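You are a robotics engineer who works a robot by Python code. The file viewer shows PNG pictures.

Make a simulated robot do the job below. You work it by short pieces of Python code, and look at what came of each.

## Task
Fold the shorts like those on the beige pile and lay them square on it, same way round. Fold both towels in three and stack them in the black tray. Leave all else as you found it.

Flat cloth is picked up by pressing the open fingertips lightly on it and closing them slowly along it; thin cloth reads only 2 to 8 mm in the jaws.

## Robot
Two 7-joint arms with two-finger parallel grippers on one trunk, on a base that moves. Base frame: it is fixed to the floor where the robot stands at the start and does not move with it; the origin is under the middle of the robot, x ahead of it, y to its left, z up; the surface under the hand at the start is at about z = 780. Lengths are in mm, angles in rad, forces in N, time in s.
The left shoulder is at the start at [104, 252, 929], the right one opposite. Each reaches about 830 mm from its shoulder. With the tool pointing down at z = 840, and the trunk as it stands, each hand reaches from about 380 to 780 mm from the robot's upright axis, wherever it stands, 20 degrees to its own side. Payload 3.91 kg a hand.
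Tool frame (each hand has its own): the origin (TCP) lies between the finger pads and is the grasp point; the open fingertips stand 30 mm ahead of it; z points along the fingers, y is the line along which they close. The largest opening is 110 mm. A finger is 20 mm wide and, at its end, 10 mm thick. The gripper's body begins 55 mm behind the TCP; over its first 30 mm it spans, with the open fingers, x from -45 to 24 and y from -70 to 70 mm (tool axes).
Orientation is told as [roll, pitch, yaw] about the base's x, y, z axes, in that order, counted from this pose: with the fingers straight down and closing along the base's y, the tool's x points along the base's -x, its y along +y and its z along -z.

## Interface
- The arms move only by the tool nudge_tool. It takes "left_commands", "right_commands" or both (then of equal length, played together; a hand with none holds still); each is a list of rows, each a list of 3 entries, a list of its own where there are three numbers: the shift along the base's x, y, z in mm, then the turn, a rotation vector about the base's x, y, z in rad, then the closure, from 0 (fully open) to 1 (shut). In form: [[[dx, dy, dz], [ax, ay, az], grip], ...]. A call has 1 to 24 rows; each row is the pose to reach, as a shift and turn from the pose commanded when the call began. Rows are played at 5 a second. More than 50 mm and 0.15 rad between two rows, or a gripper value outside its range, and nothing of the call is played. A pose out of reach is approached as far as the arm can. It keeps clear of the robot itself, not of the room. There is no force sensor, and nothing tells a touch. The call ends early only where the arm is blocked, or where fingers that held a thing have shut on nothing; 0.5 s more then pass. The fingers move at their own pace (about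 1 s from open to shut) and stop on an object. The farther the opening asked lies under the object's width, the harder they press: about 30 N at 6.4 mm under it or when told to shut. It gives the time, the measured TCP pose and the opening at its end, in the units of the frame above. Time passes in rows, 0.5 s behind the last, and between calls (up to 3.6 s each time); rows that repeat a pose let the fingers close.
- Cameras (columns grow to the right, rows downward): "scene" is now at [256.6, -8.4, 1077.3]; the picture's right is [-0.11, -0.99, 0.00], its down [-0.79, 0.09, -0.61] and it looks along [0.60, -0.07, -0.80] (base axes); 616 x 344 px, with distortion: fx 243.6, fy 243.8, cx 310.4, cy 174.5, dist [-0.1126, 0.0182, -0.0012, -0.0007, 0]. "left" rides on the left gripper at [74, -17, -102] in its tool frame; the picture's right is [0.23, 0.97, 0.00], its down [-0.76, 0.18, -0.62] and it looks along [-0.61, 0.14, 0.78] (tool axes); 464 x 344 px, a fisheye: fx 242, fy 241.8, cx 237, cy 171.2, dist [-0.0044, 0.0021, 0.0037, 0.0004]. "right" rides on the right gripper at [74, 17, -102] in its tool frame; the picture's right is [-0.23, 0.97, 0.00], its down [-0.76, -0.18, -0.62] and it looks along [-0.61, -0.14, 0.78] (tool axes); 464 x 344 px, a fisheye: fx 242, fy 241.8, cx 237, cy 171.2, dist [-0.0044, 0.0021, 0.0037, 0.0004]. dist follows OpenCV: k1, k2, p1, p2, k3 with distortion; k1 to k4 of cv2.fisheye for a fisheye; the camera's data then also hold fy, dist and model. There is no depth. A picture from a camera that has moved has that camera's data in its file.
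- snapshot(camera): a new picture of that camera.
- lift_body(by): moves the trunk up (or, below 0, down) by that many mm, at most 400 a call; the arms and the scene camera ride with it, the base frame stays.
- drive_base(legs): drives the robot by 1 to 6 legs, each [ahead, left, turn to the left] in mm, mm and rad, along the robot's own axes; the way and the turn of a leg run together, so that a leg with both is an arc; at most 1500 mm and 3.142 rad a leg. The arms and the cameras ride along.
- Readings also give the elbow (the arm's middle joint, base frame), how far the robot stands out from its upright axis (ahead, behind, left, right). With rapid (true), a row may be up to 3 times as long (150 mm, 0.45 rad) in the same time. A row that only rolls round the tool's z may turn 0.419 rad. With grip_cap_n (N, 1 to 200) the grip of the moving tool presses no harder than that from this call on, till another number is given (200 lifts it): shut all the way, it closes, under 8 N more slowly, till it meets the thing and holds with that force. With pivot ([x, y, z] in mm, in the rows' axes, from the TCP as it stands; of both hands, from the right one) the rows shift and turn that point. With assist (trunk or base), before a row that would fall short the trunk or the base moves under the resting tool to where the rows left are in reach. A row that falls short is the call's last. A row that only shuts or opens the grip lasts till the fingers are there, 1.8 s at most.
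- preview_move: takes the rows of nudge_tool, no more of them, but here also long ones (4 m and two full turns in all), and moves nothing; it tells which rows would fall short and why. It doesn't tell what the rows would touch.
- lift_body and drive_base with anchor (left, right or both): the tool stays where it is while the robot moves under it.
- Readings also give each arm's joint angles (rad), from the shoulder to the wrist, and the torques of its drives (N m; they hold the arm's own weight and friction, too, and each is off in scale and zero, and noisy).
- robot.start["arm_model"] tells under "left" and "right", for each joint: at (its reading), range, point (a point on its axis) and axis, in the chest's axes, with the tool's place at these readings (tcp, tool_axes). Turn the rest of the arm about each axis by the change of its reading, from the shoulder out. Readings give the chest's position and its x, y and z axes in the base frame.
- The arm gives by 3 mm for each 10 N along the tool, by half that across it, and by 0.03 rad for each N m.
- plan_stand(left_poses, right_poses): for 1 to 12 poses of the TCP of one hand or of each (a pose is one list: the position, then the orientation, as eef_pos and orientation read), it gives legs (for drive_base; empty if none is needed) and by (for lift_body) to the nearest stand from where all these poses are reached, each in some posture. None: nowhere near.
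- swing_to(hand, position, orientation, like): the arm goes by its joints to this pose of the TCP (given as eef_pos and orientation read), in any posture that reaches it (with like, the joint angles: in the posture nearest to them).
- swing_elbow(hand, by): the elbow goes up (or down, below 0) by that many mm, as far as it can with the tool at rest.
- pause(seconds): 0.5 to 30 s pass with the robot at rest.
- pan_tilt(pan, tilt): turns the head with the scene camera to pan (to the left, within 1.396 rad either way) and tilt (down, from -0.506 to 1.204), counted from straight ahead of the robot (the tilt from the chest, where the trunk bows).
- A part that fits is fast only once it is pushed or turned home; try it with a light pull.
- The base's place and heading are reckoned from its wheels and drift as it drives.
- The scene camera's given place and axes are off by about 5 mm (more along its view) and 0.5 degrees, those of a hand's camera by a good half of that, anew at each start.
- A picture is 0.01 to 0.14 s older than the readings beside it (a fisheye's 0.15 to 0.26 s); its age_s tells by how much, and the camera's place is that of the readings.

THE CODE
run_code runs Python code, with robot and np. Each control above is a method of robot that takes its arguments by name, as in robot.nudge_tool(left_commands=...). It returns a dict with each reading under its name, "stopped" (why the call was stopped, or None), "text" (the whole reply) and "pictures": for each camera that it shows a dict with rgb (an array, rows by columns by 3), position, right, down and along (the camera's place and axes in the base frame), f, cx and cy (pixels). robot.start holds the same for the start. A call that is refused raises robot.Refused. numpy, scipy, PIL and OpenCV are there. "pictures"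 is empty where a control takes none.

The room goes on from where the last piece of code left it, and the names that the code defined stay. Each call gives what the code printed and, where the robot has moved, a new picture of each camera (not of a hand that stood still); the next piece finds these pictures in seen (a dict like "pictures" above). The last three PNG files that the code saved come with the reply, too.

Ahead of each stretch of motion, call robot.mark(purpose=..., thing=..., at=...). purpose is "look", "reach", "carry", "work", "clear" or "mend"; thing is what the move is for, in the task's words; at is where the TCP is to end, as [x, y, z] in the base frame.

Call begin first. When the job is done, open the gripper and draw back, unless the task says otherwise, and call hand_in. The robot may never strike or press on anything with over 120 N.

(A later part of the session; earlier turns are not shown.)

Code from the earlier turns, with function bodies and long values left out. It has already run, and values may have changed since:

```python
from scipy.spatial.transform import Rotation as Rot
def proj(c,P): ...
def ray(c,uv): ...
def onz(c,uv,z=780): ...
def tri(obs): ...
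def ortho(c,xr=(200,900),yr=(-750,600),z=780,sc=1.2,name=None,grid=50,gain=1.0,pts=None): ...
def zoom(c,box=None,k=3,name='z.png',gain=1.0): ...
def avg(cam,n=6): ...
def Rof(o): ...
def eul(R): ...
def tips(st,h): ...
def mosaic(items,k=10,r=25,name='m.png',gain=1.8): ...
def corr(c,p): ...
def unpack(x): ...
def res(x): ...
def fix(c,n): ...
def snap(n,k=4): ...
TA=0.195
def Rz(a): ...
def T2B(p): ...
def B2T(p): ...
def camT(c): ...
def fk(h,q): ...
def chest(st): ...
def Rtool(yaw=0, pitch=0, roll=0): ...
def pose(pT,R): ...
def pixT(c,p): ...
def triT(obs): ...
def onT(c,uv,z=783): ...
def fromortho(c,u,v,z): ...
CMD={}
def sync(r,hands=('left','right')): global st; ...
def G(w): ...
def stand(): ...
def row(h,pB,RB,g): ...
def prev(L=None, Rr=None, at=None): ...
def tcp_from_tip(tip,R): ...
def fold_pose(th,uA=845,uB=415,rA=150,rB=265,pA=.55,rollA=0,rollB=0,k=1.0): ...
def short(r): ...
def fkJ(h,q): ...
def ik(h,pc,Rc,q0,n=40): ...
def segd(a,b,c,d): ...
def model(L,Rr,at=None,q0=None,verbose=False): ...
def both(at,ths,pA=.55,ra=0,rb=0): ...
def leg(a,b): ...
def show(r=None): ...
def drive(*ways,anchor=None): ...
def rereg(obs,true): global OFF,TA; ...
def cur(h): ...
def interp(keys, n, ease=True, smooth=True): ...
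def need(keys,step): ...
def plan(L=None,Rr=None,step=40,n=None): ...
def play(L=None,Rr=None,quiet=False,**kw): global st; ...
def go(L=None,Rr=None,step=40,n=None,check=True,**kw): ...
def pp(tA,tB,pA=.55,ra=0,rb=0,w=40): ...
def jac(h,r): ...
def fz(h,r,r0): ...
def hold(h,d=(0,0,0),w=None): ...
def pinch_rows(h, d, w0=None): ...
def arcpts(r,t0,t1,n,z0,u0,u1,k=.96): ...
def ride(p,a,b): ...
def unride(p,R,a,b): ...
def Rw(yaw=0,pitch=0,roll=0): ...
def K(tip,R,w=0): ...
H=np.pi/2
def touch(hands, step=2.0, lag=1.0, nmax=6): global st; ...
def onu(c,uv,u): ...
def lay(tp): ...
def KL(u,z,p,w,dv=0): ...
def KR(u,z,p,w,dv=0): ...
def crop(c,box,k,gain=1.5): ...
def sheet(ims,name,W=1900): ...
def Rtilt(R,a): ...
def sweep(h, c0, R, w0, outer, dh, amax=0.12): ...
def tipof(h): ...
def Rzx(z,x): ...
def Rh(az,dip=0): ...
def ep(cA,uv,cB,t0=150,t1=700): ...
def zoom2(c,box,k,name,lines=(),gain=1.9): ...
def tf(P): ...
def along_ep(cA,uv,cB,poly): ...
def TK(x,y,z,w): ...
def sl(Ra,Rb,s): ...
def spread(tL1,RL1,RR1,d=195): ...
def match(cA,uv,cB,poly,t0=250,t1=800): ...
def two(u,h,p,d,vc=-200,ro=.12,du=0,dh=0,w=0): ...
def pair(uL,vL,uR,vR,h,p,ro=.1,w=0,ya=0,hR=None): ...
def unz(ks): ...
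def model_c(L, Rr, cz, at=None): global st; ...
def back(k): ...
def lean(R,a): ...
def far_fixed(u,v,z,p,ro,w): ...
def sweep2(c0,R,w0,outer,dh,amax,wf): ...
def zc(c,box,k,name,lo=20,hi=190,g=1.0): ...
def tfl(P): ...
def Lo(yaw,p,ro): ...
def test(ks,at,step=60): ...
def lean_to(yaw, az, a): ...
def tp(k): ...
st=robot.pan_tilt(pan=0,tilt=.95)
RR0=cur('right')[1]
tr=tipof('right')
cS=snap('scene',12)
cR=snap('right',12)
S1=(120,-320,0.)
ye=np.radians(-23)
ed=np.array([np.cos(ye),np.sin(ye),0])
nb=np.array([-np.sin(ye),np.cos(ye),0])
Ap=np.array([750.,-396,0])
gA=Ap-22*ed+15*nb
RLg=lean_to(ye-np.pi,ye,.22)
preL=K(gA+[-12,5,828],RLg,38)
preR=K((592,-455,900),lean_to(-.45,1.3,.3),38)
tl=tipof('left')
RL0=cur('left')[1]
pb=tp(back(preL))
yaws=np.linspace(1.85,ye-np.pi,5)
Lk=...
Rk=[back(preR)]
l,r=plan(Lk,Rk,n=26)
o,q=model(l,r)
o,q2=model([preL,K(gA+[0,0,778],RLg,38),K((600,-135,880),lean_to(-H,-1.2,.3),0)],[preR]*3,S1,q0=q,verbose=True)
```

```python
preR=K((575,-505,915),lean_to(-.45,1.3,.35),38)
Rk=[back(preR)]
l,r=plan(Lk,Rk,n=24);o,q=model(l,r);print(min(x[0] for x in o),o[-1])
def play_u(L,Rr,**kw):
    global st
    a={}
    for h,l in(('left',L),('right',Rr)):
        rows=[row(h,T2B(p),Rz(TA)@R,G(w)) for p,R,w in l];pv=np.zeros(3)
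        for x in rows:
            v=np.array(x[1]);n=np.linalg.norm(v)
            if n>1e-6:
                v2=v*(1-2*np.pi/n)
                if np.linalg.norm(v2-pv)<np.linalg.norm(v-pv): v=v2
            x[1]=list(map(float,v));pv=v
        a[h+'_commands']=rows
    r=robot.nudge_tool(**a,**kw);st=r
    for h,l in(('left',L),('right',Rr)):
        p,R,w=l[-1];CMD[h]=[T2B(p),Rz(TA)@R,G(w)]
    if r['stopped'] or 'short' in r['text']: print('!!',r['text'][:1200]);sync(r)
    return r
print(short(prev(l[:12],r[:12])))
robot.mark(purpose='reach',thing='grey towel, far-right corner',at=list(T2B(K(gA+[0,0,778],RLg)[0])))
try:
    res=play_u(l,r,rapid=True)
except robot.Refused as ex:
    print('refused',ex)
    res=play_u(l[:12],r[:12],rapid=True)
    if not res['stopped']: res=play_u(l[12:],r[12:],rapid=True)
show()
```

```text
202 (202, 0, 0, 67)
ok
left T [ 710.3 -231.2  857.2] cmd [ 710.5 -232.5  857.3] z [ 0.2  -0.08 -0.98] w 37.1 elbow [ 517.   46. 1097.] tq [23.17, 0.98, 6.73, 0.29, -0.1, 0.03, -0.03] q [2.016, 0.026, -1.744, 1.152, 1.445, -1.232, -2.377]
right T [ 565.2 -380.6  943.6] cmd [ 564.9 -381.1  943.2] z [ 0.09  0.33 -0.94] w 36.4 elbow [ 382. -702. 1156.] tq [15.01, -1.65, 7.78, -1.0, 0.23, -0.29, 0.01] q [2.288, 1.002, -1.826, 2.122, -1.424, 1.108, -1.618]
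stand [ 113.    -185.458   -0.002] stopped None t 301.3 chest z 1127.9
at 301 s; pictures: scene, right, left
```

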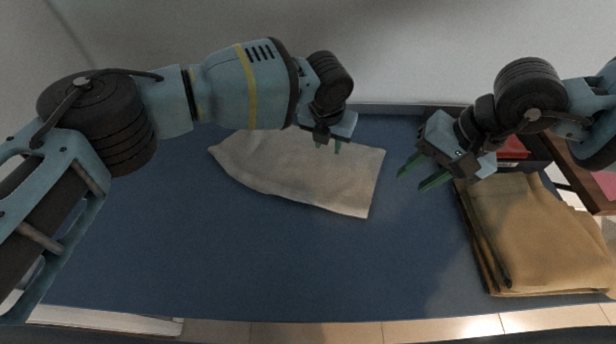

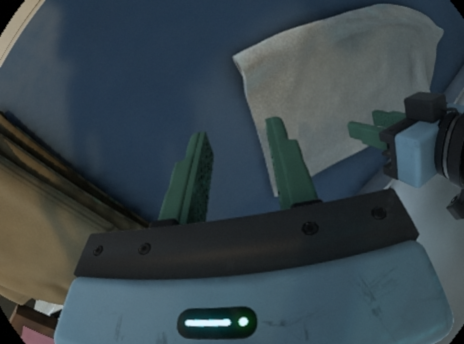

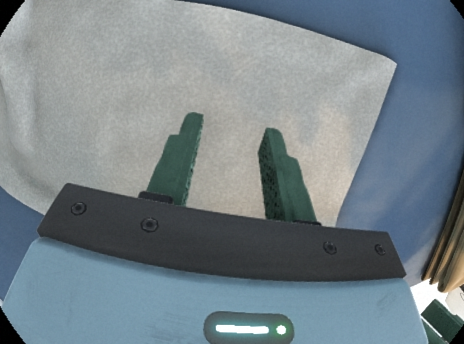

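```python
drive(S1)
cS=snap('scene',6);cR=snap('right',8);cL=snap('left',8)
ortho(camT(cL),(620,820),(-460,-260),781,4,'l.png',20,1.3)
zc(cR,(270,20,420,170),6,'r.png',5,130,1.4)
ortho(camT(cS),(330,920),(-900,450),782,.9,'o.png',50,1.8)
```

```text
[[7.109174470667725, -134.53617888469498, 0.0016237715436642763]]
left T [ 716.9 -363.1  857.4] cmd [ 716.9 -363.1  857.4] z [ 0.2  -0.08 -0.98] w 37.1 elbow [ 524.  -88. 1097.] tq [21.94, 0.82, 7.17, 0.24, -0.02, 0.25, -0.1] q [2.016, 0.024, -1.744, 1.148, 1.445, -1.234, -2.375]
right T [ 570.9 -512.   943.8] cmd [ 570.9 -512.   943.8] z [ 0.09  0.33 -0.94] w 36.4 elbow [ 388. -834. 1156.] tq [14.94, -1.65, 7.63, -0.81, 0.11, -0.2, -0.02] q [2.288, 1.002, -1.826, 2.121, -1.424, 1.107, -1.616]
stand [ 122.016 -317.796   -0.01 ] stopped None t 303.2 chest z 1127.8
at 303 s; pictures: scene, right, left, l.png, r.png, o.png
```

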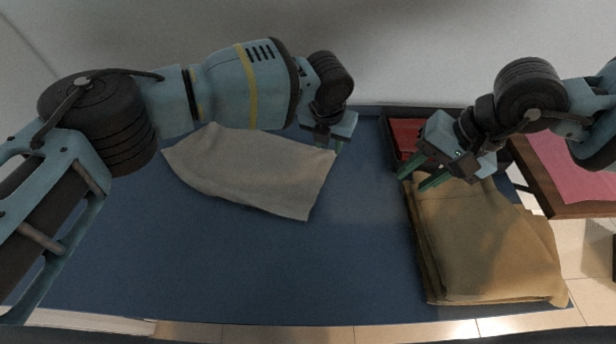

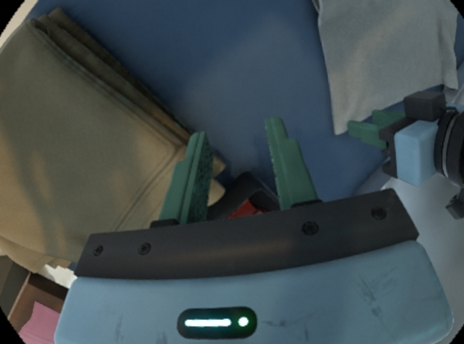

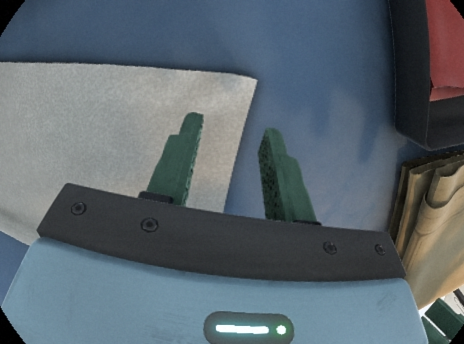

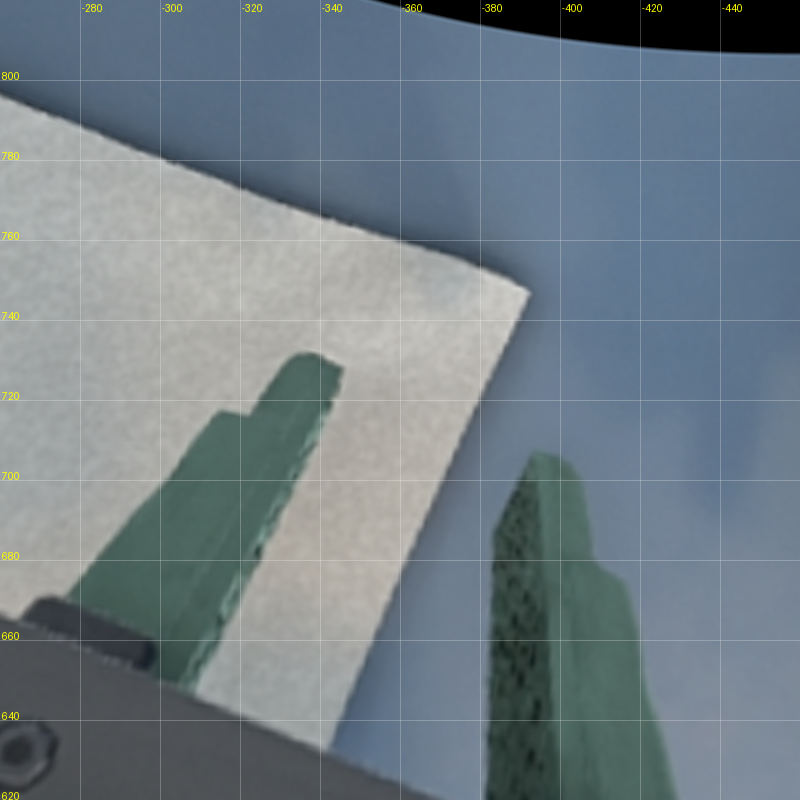

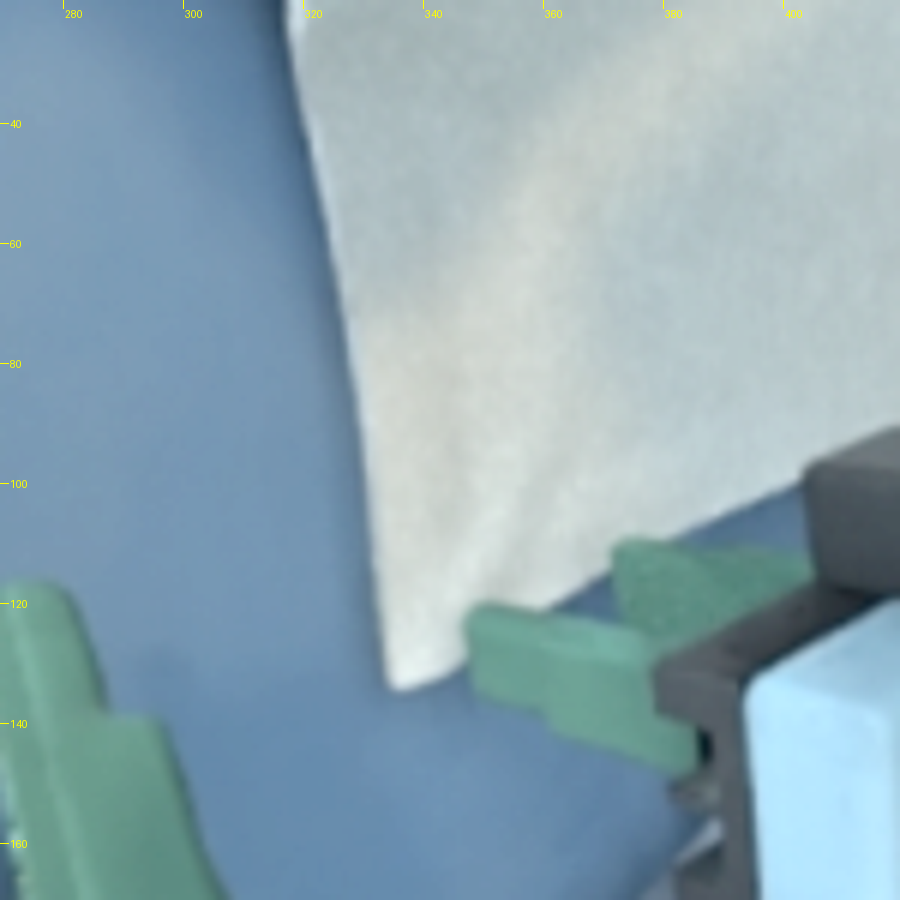

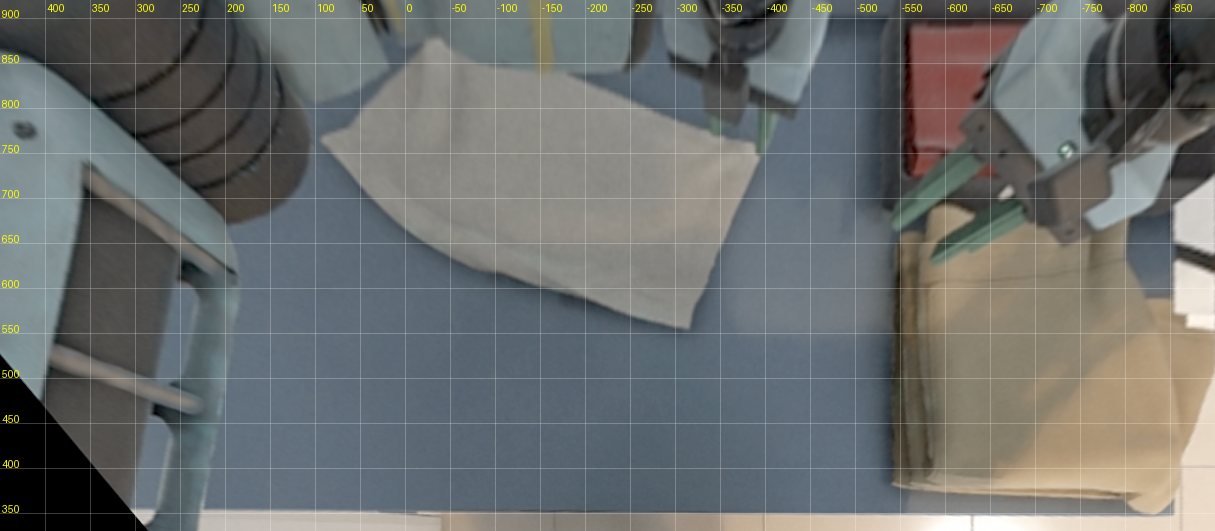

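```python
gA=np.array([731.7,-369.2,777.5]);RLg=lean_to(ye-np.pi,ye,.1);print(RLg[:,1].round(2),-nb)
Lk=[K(gA+[-1,0,14],Rtilt(RLg,3/48),38),K(gA,Rtilt(RLg,3/48),38)]
robot.mark(purpose='reach',thing='grey towel, far-right corner',at=list(T2B(Lk[-1][0])))
r=go(Lk,None,step=11)
```

```text
[-0.39 -0.92  0.  ] [-0.3907 -0.9205 -0.    ]
left T [ 728.6 -370.7  808. ] cmd [ 728.2 -369.8  807.3] z [ 0.12  0.02 -0.99] w 37.1 elbow [ 510. -145. 1064.] tq [20.87, -0.27, 4.77, 0.46, 0.07, 0.08, -0.04] q [1.916, -0.152, -1.761, 0.794, 1.47, -1.297, -2.552]
right T [ 571.3 -512.9  943.5] cmd [ 570.9 -512.   943.8] z [ 0.09  0.33 -0.94] w 36.4 elbow [ 388. -835. 1156.] tq [14.08, -1.03, 7.81, -0.85, 0.17, -0.32, -0.07] q [2.288, 1.0, -1.826, 2.121, -1.424, 1.107, -1.616]
stand [ 122.14  -318.226   -0.01 ] stopped None t 304.9 chest z 1128.0
at 305 s; pictures: scene, left
```

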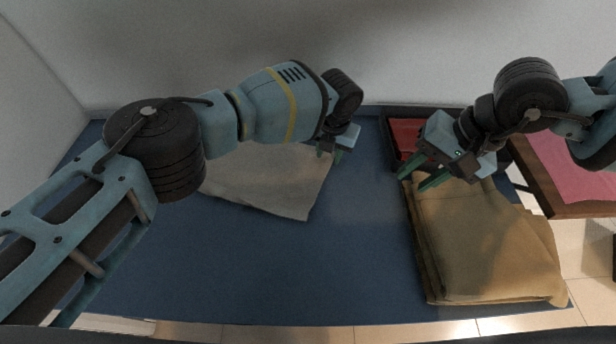

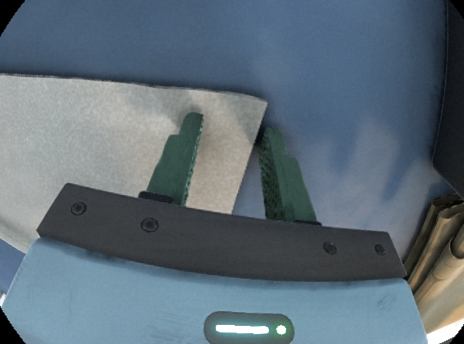

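```python
c0=gA+[0,0,-1.5]
rl=[K(c0,Rtilt(RLg,3/48),38)]+sweep2(c0,RLg,38,1,3,.14,7)
robot.mark(purpose='work',thing='grey towel: pinch the corner',at=list(T2B(rl[-1][0])))
play(rl,None)
cL=snap('left',6);zc(cL,(160,60,320,220),5,'l.png',10,190,1.1)
```

```text
left T [ 733.6 -360.2  808.1] cmd [ 733.4 -357.6  805.6] z [ 0.14  0.09 -0.99] w 4.4 elbow [ 509. -150. 1066.] tq [20.07, 0.31, 3.5, 0.38, 0.12, -0.25, -0.04] q [1.923, -0.168, -1.791, 0.771, 1.438, -1.328, -2.545]
right T [ 571.2 -512.9  943.5] cmd [ 570.9 -512.   943.8] z [ 0.09  0.33 -0.94] w 36.4 elbow [ 388. -835. 1156.] tq [14.87, -1.58, 7.71, -0.81, 0.19, -0.28, -0.04] q [2.288, 1.002, -1.826, 2.121, -1.424, 1.107, -1.616]
stand [ 122.042 -318.208   -0.01 ] stopped None t 306.6 chest z 1127.9
at 307 s; pictures: scene, left, l.png
```

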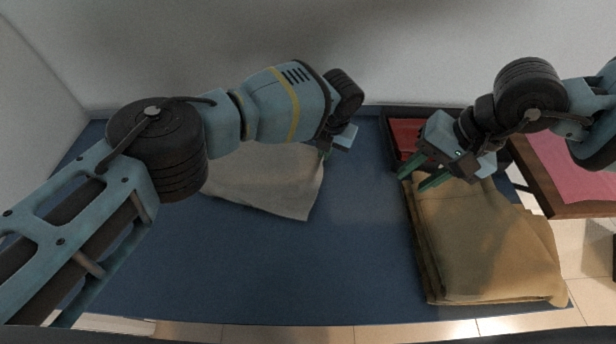

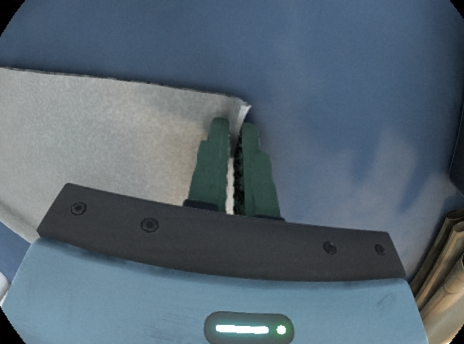

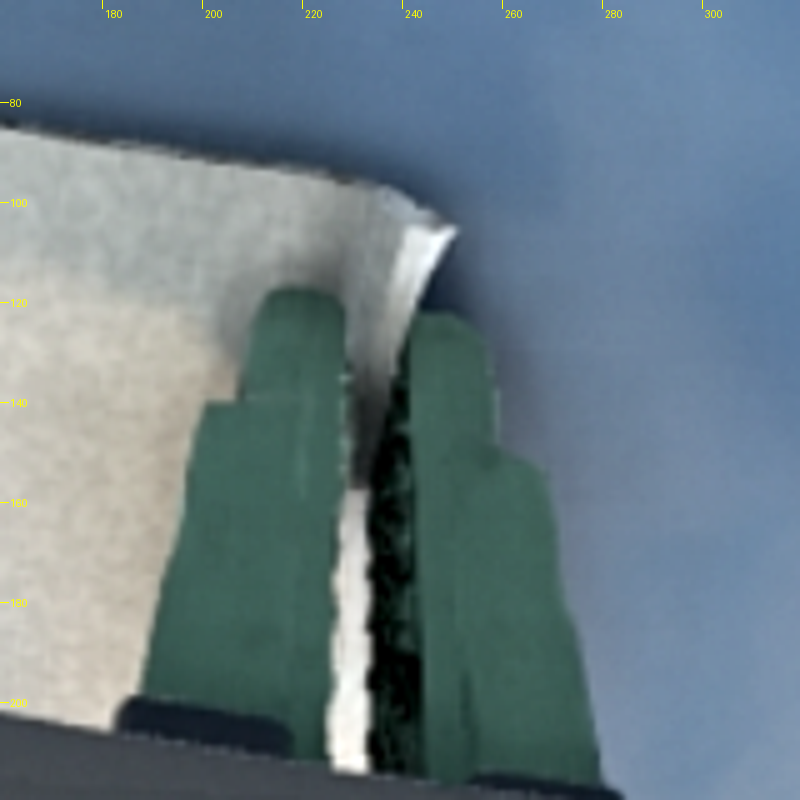

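```python
y0=ye-np.pi
Lk=[K((728,-335,777+55),lean_to(y0+.2,-.5,.15),0),K((690,-272,777+120),lean_to(y0+.75,-.7,.22),0),K((635,-195,777+135),lean_to(y0+1.4,-1.0,.3),0),K((598,-150,777+105),lean_to(-H-.1,-1.2,.35),0)]
Rk=[K((578,-500,912),lean_to(-.45,1.3,.34),38),K((585,-465,900),lean_to(-.45,1.3,.3),38),K((597,-410,878),lean_to(-.43,1.3,.2),38),K((608,-362,855),lean_to(-.42,1.2,.1),38)]
n=18
l=interp([cur('left')]+Lk,n);r0=interp([cur('right')]+Rk,n-5);r=[cur('right')]*5+r0
o,q=model(l,r);print(o,short(prev(l,r)),max(Rot.from_matrix(a[1]@b[1].T).magnitude() for a,b in zip(l[1:],l[:-1])))
```

```text
[(209, 0, 0, -65), (220, 0, 0, -65), (231, 0, 0, -65), (239, 0, 0, -54), (246, 0, 0, -32), (249, 0, 0, -8), (249, 0, 0, 15), (247, 0, 0, 37), (244, 0, 0, 59), (242, 0, 0, 81), (241, 0, 0, 102), (239, 0, 1, 121), (237, 1, 1, 137), (235, 0, 0, 150), (232, 0, 0, 162), (229, 0, 0, 171), (227, 0, 0, 179), (226, 0, 0, 185)] ok 0.13695899090571767
at 307 s; pictures: scene
```

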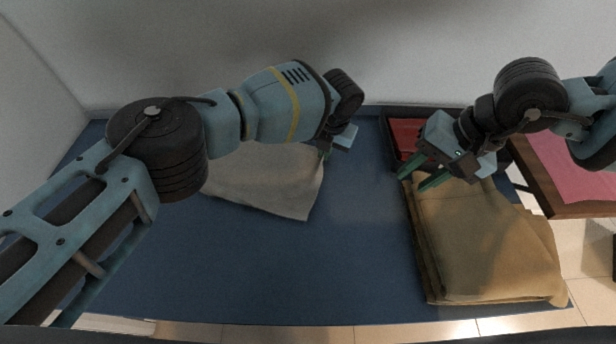

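```python
robot.mark(purpose='mend',thing='grey towel: uncover the tucked corner',at=list(T2B(l[-1][0])))
play(l,r)
cS=snap('scene',8);cR=snap('right',8)
ortho(camT(cS),(400,920),(-520,150),783,1.5,'o.png',50,1.4)
zc(cR,(100,0,400,220),3,'r.png',5,140,1.3)
```

```text
left T [ 595.  -142.   910.3] cmd [ 594.3 -140.4  910.2] z [ 0.12 -0.32 -0.94] w 4.4 elbow [ 413.  184. 1105.] tq [17.01, 1.33, 7.85, 1.05, 0.27, 0.31, 0.05] q [2.007, 0.934, -1.597, 2.058, 1.534, -1.173, -0.552]
right T [ 607.6 -365.   884.1] cmd [ 606.9 -364.8  884.9] z [ 0.03  0.09 -1.  ] w 36.4 elbow [ 507. -665. 1153.] tq [18.62, 0.07, 8.0, -1.06, 0.12, -0.02, -0.05] q [2.199, 0.375, -1.873, 1.758, -1.503, 1.201, -1.368]
stand [ 122.042 -318.208   -0.01 ] stopped None t 311.4 chest z 1128.5
at 311 s; pictures: scene, right, left, o.png, r.png
```

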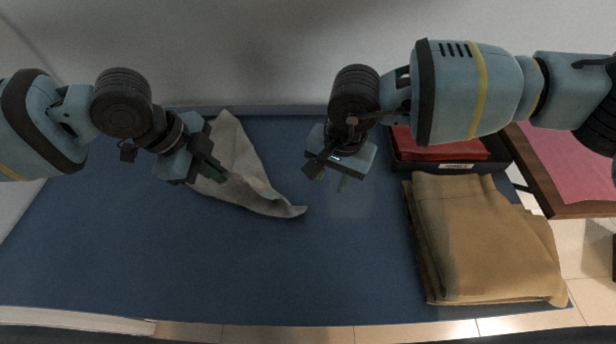

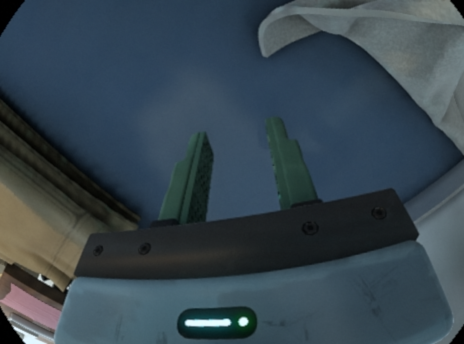

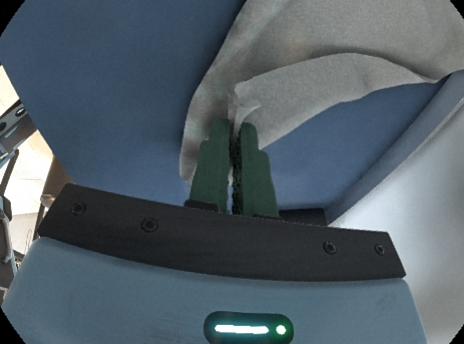

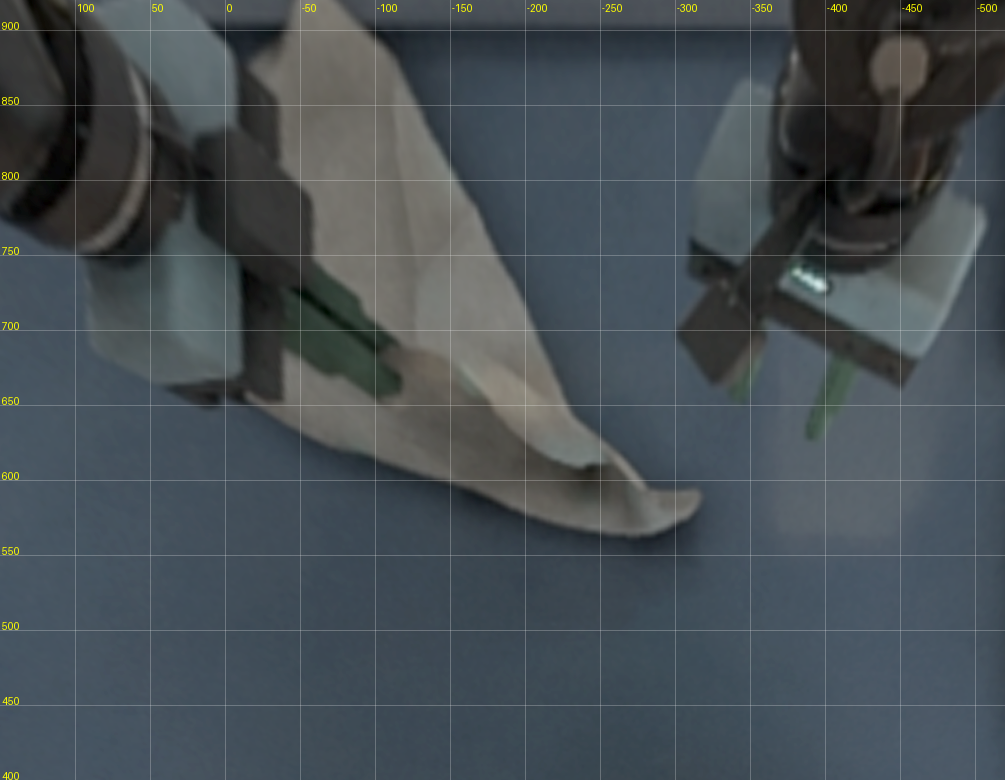

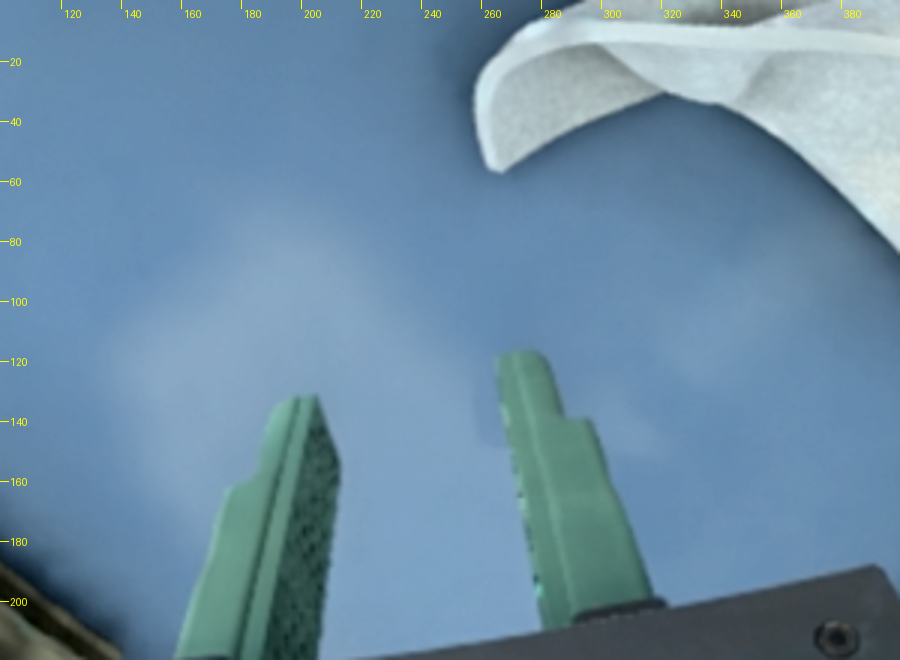

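```python
zc(cS,(255,180,320,228),14,'s.png',5,140,1.2)
zc(cR,(245,0,345,75),10,'r.png',20,150,1.0)
print(triT([(cS,(307,207)),(cR,(265,56))]),B2T(cR['position']))
```

```text
(array([ 599.8, -315.1,  763.5]), [[-0.8, -0.2], [-1.8, 0.7]]) [ 542.479  -327.4694  987.5377]
at 311 s; pictures: s.png, r.png
```

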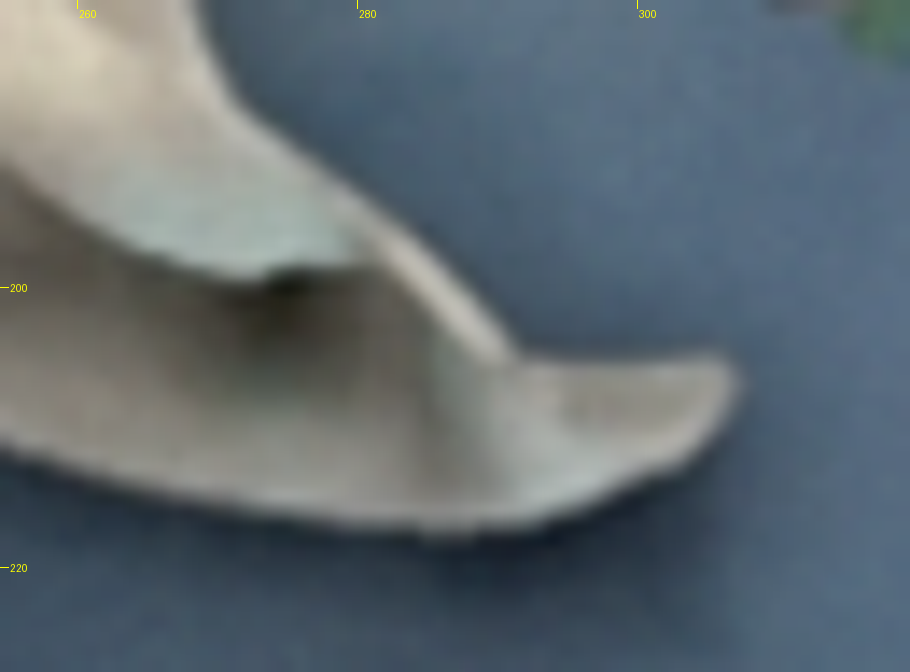

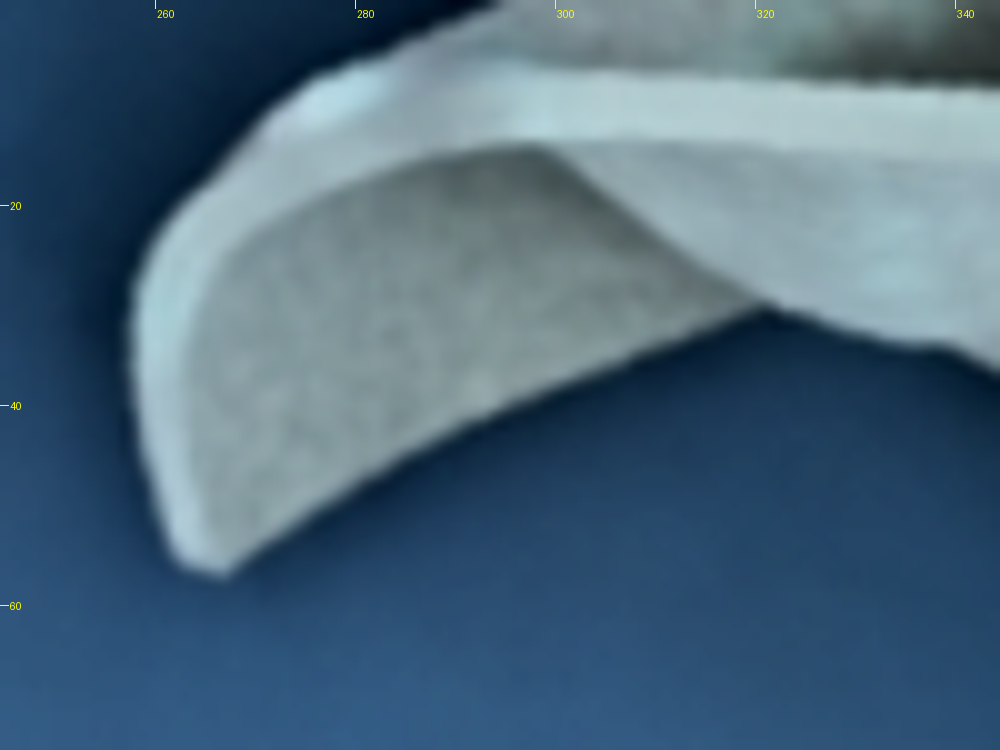

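```python
Lk=[K((603,-190,990),lean_to(-H-.05,-1.2,.35),0),K((620,-240,1115),lean_to(-H,-1.0,.45),0)]
Rk=[K((602,-372,880),sl(cur('right')[1],Rh(1.5,.42),.5),38),K((598,-365,912),Rh(1.5,.42),38)]
l,r=plan(Lk,Rk,36);o,q=model(l,r);print(len(l),o[::2],q)
robot.mark(purpose='reach',thing='grey towel, second corner of the short edge',at=list(T2B(Rk[-1][0])))
r=go(Lk,Rk,step=36)
```

```text
17 [(227, 0, 0, 184), (228, 0, 0, 179), (232, 0, 0, 171), (236, 0, 0, 161), (241, 0, 0, 150), (248, 0, 0, 140), (256, 0, 0, 129), (266, 0, 1, 119), (273, 0, 0, 112)] {'left': array([ 2.3862,  0.6478, -1.3751,  1.8452,  1.8147, -1.431 , -0.2979]), 'right': array([ 1.7634,  0.9062, -1.5542,  1.9384, -0.8819,  0.5198, -1.0719])}
left T [ 613.3 -230.  1141.8] cmd [ 612.9 -229.  1142. ] z [ 0.23 -0.36 -0.9 ] w 4.4 elbow [ 459.  110. 1215.] tq [18.12, 0.68, 7.29, -1.47, -0.01, 0.51, 0.01] q [2.389, 0.644, -1.379, 1.84, 1.817, -1.431, -0.304]
right T [ 596.7 -392.6  923.6] cmd [ 596.1 -392.3  924.2] z [ 0.07  0.91 -0.41] w 36.4 elbow [ 406. -813. 1051.] tq [15.44, 1.51, 8.2, 1.32, 0.47, -0.33, -0.09] q [1.761, 0.906, -1.552, 1.939, -0.888, 0.515, -1.068]
stand [ 122.14  -318.226   -0.01 ] stopped None t 315.5 chest z 1128.3
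at 316 s; pictures: scene, right, left
```

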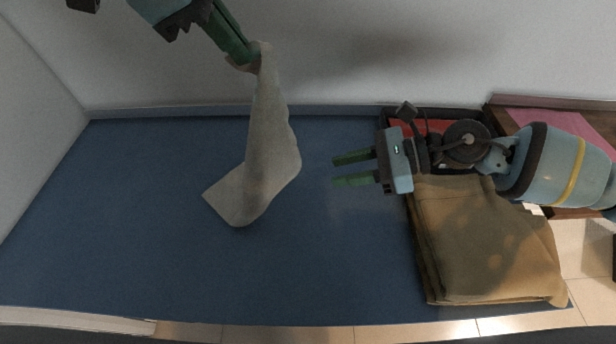

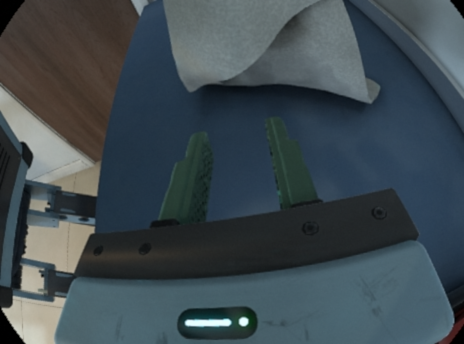

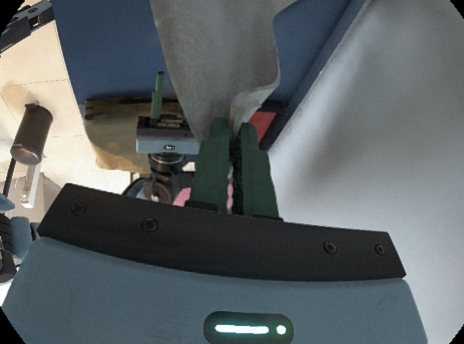

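```python
cS=snap('scene',12);cR=snap('right',12);cL=snap('left',8)
zc(cS,(190,25,340,240),5,'s.png',5,140,1.2)
zc(cR,(150,0,400,125),4,'r.png',10,150,1.1)
zc(cL,(130,0,330,170),5,'l.png',10,170,1.3)
```

```text
at 316 s; pictures: s.png, r.png, l.png
```

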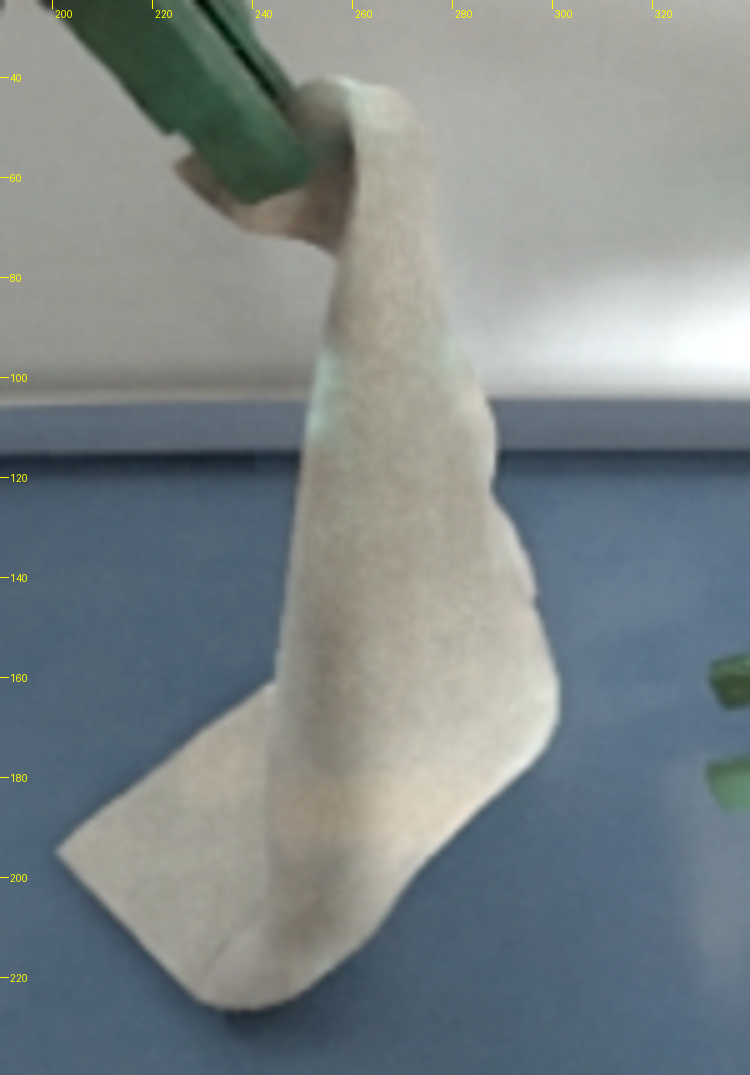

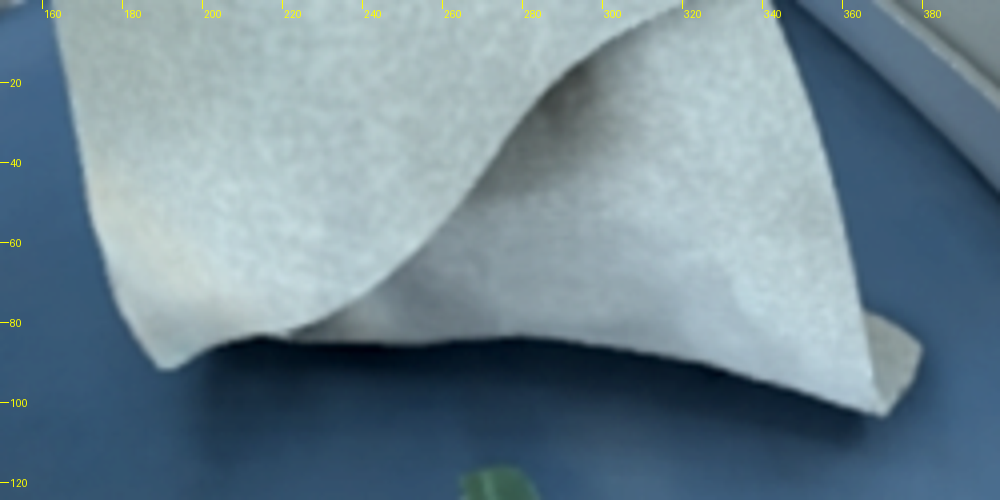

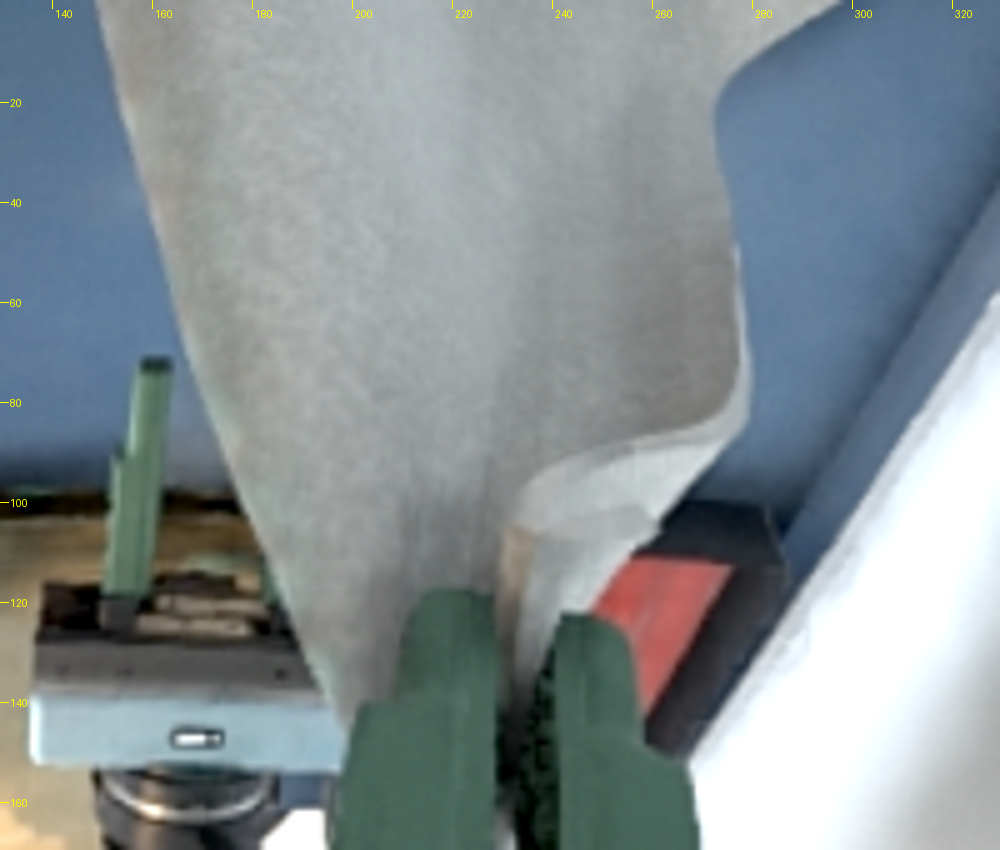

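```python
eS=[(235,226),(250,223),(263,212),(272,199),(285,187),(297,176),(301,168),(300,158),(297,145),(296,137),(288,123),(289,112),(284,98),(278,88),(276,60)]
for p in [(190,91),(205,85),(222,82),(240,72),(255,59),(268,44),(280,27),(295,13),(315,3),(330,0)]: print(p,match(cR,p,cS,eS,120,450))
print([onT(cR,p,784).round() for p in [(370,102),(379,86),(280,84)]],onT(cS,(201,195),783),onT(cS,(244,161),783))
print(B2T(cR['position']),tipof('left'))
zc(cS,(260,70,320,190),9,'s.png',30,140,1.0)
```

```text
(190, 91) (array([ 535., -182.,  806.]), np.float64(0.3))
(205, 85) (array([ 577., -280.,  890.]), np.float64(0.2))
(222, 82) (array([ 595., -302.,  907.]), np.float64(0.1))
(240, 72) (array([ 611., -306.,  915.]), np.float64(0.1))
(255, 59) (array([ 625., -303.,  922.]), np.float64(0.2))
(268, 44) (array([ 637., -301.,  931.]), np.float64(0.4))
(280, 27) (array([ 648., -298.,  942.]), np.float64(0.1))
(295, 13) (array([ 663., -291.,  948.]), np.float64(0.2))
(315, 3) (array([ 683., -282.,  950.]), np.float64(0.2))
(330, 0) (array([ 696., -281.,  951.]), np.float64(0.2))
[array([[ 780., -263.,  784.]]), array([[ 812., -236.,  784.]]), array([[ 666., -194.,  784.]])] [[620.1 -65.  783. ]] [[ 722.8 -153.7  783. ]]
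[ 609.2825 -454.9661 1034.4767] [ 620. -240. 1115.]
at 316 s; pictures: s.png
```

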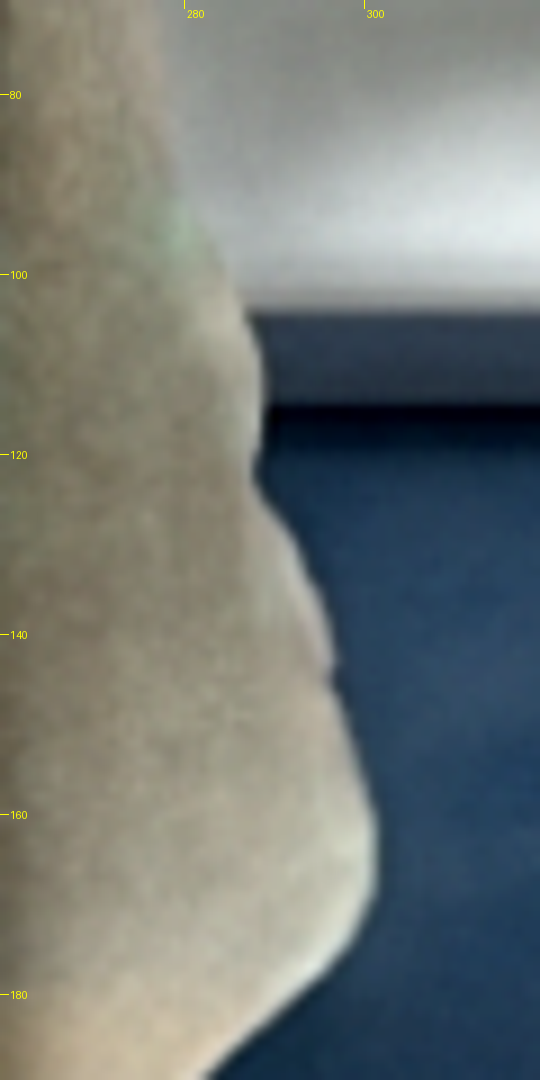

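```python
RL1=lean_to(-H-1.5,-1.6,.62)
RL0=cur('left')[1]
Lk=[K((630,-215,1195),sl(RL0,RL1,.4),0),K((640,-185,1250),RL1,0)]
Rk=[K((622,-395,1020),Rh(1.55,.36),38),K((645,-410,1105),Rh(1.6,.3),38)]
l,r=plan(Lk,Rk,30);o,q=model(l,r);print(len(l),o[::3],q,short(prev(l,r)))
```

```text
19 [(277, 0, 0, 113), (292, 0, 0, 117), (306, 0, 0, 118), (313, 1, 0, 115), (316, 0, 0, 107), (317, 0, 0, 98), (315, 0, 0, 91)] {'left': array([ 2.3744,  0.5662, -1.0484,  1.2834,  2.0952, -1.8014, -2.0344]), 'right': array([ 1.9787,  0.8979, -1.2988,  1.6996, -0.5779,  0.951 , -1.0609])} ok
at 316 s; pictures: scene
```

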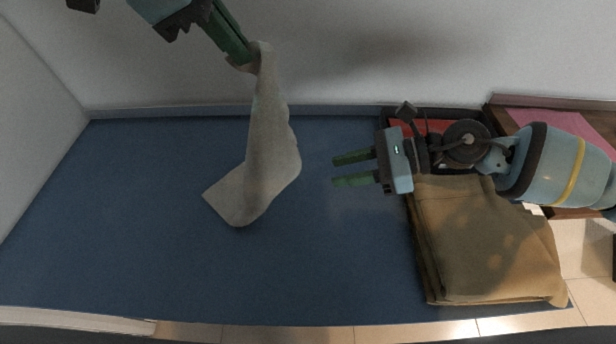

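```python
robot.mark(purpose='work',thing='grey towel: lift it and turn its free corner to the right hand',at=list(T2B(Lk[-1][0])))
r=go(Lk,Rk,step=32)
```

```text
left T [ 640.9 -168.9 1273.6] cmd [ 640.5 -167.6 1274.4] z [-0.02 -0.58 -0.82] w 4.4 elbow [ 468.   89. 1224.] tq [19.88, 0.57, 6.59, 0.22, 0.46, 0.47, -0.14] q [2.377, 0.564, -1.056, 1.279, 2.096, -1.801, -2.035]
right T [ 645.8 -438.9 1113.5] cmd [ 645.8 -438.6 1113.9] z [-0.02  0.95 -0.3 ] w 36.4 elbow [ 417. -812. 1106.] tq [17.3, 1.03, 8.49, -0.22, 0.8, -0.39, -0.11] q [1.972, 0.897, -1.29, 1.702, -0.592, 0.951, -1.051]
stand [ 122.042 -318.208   -0.01 ] stopped None t 320.5 chest z 1128.3
at 321 s; pictures: scene, right, left
```

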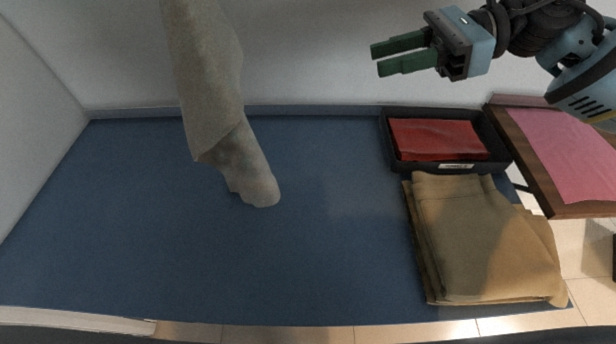

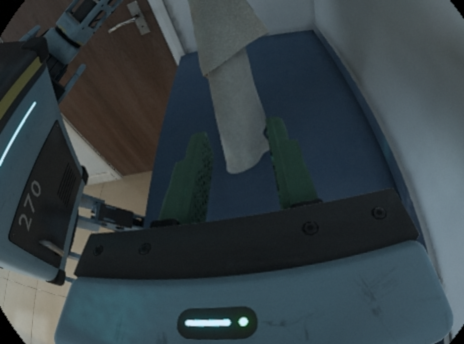

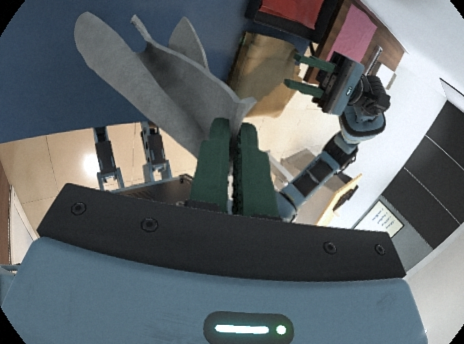

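```python
st=robot.pan_tilt(pan=0,tilt=.62)
cS=snap('scene',12);cR=snap('right',12);cL=snap('left',12)
zc(cS,(140,0,320,310),3,'s.png',5,140,1.2)
zc(cR,(170,0,300,185),5,'r.png',10,140,1.1)
zc(cL,(60,0,280,170),5,'l.png',10,150,1.2)
```

```text
at 325 s; pictures: scene, s.png, r.png, l.png
```

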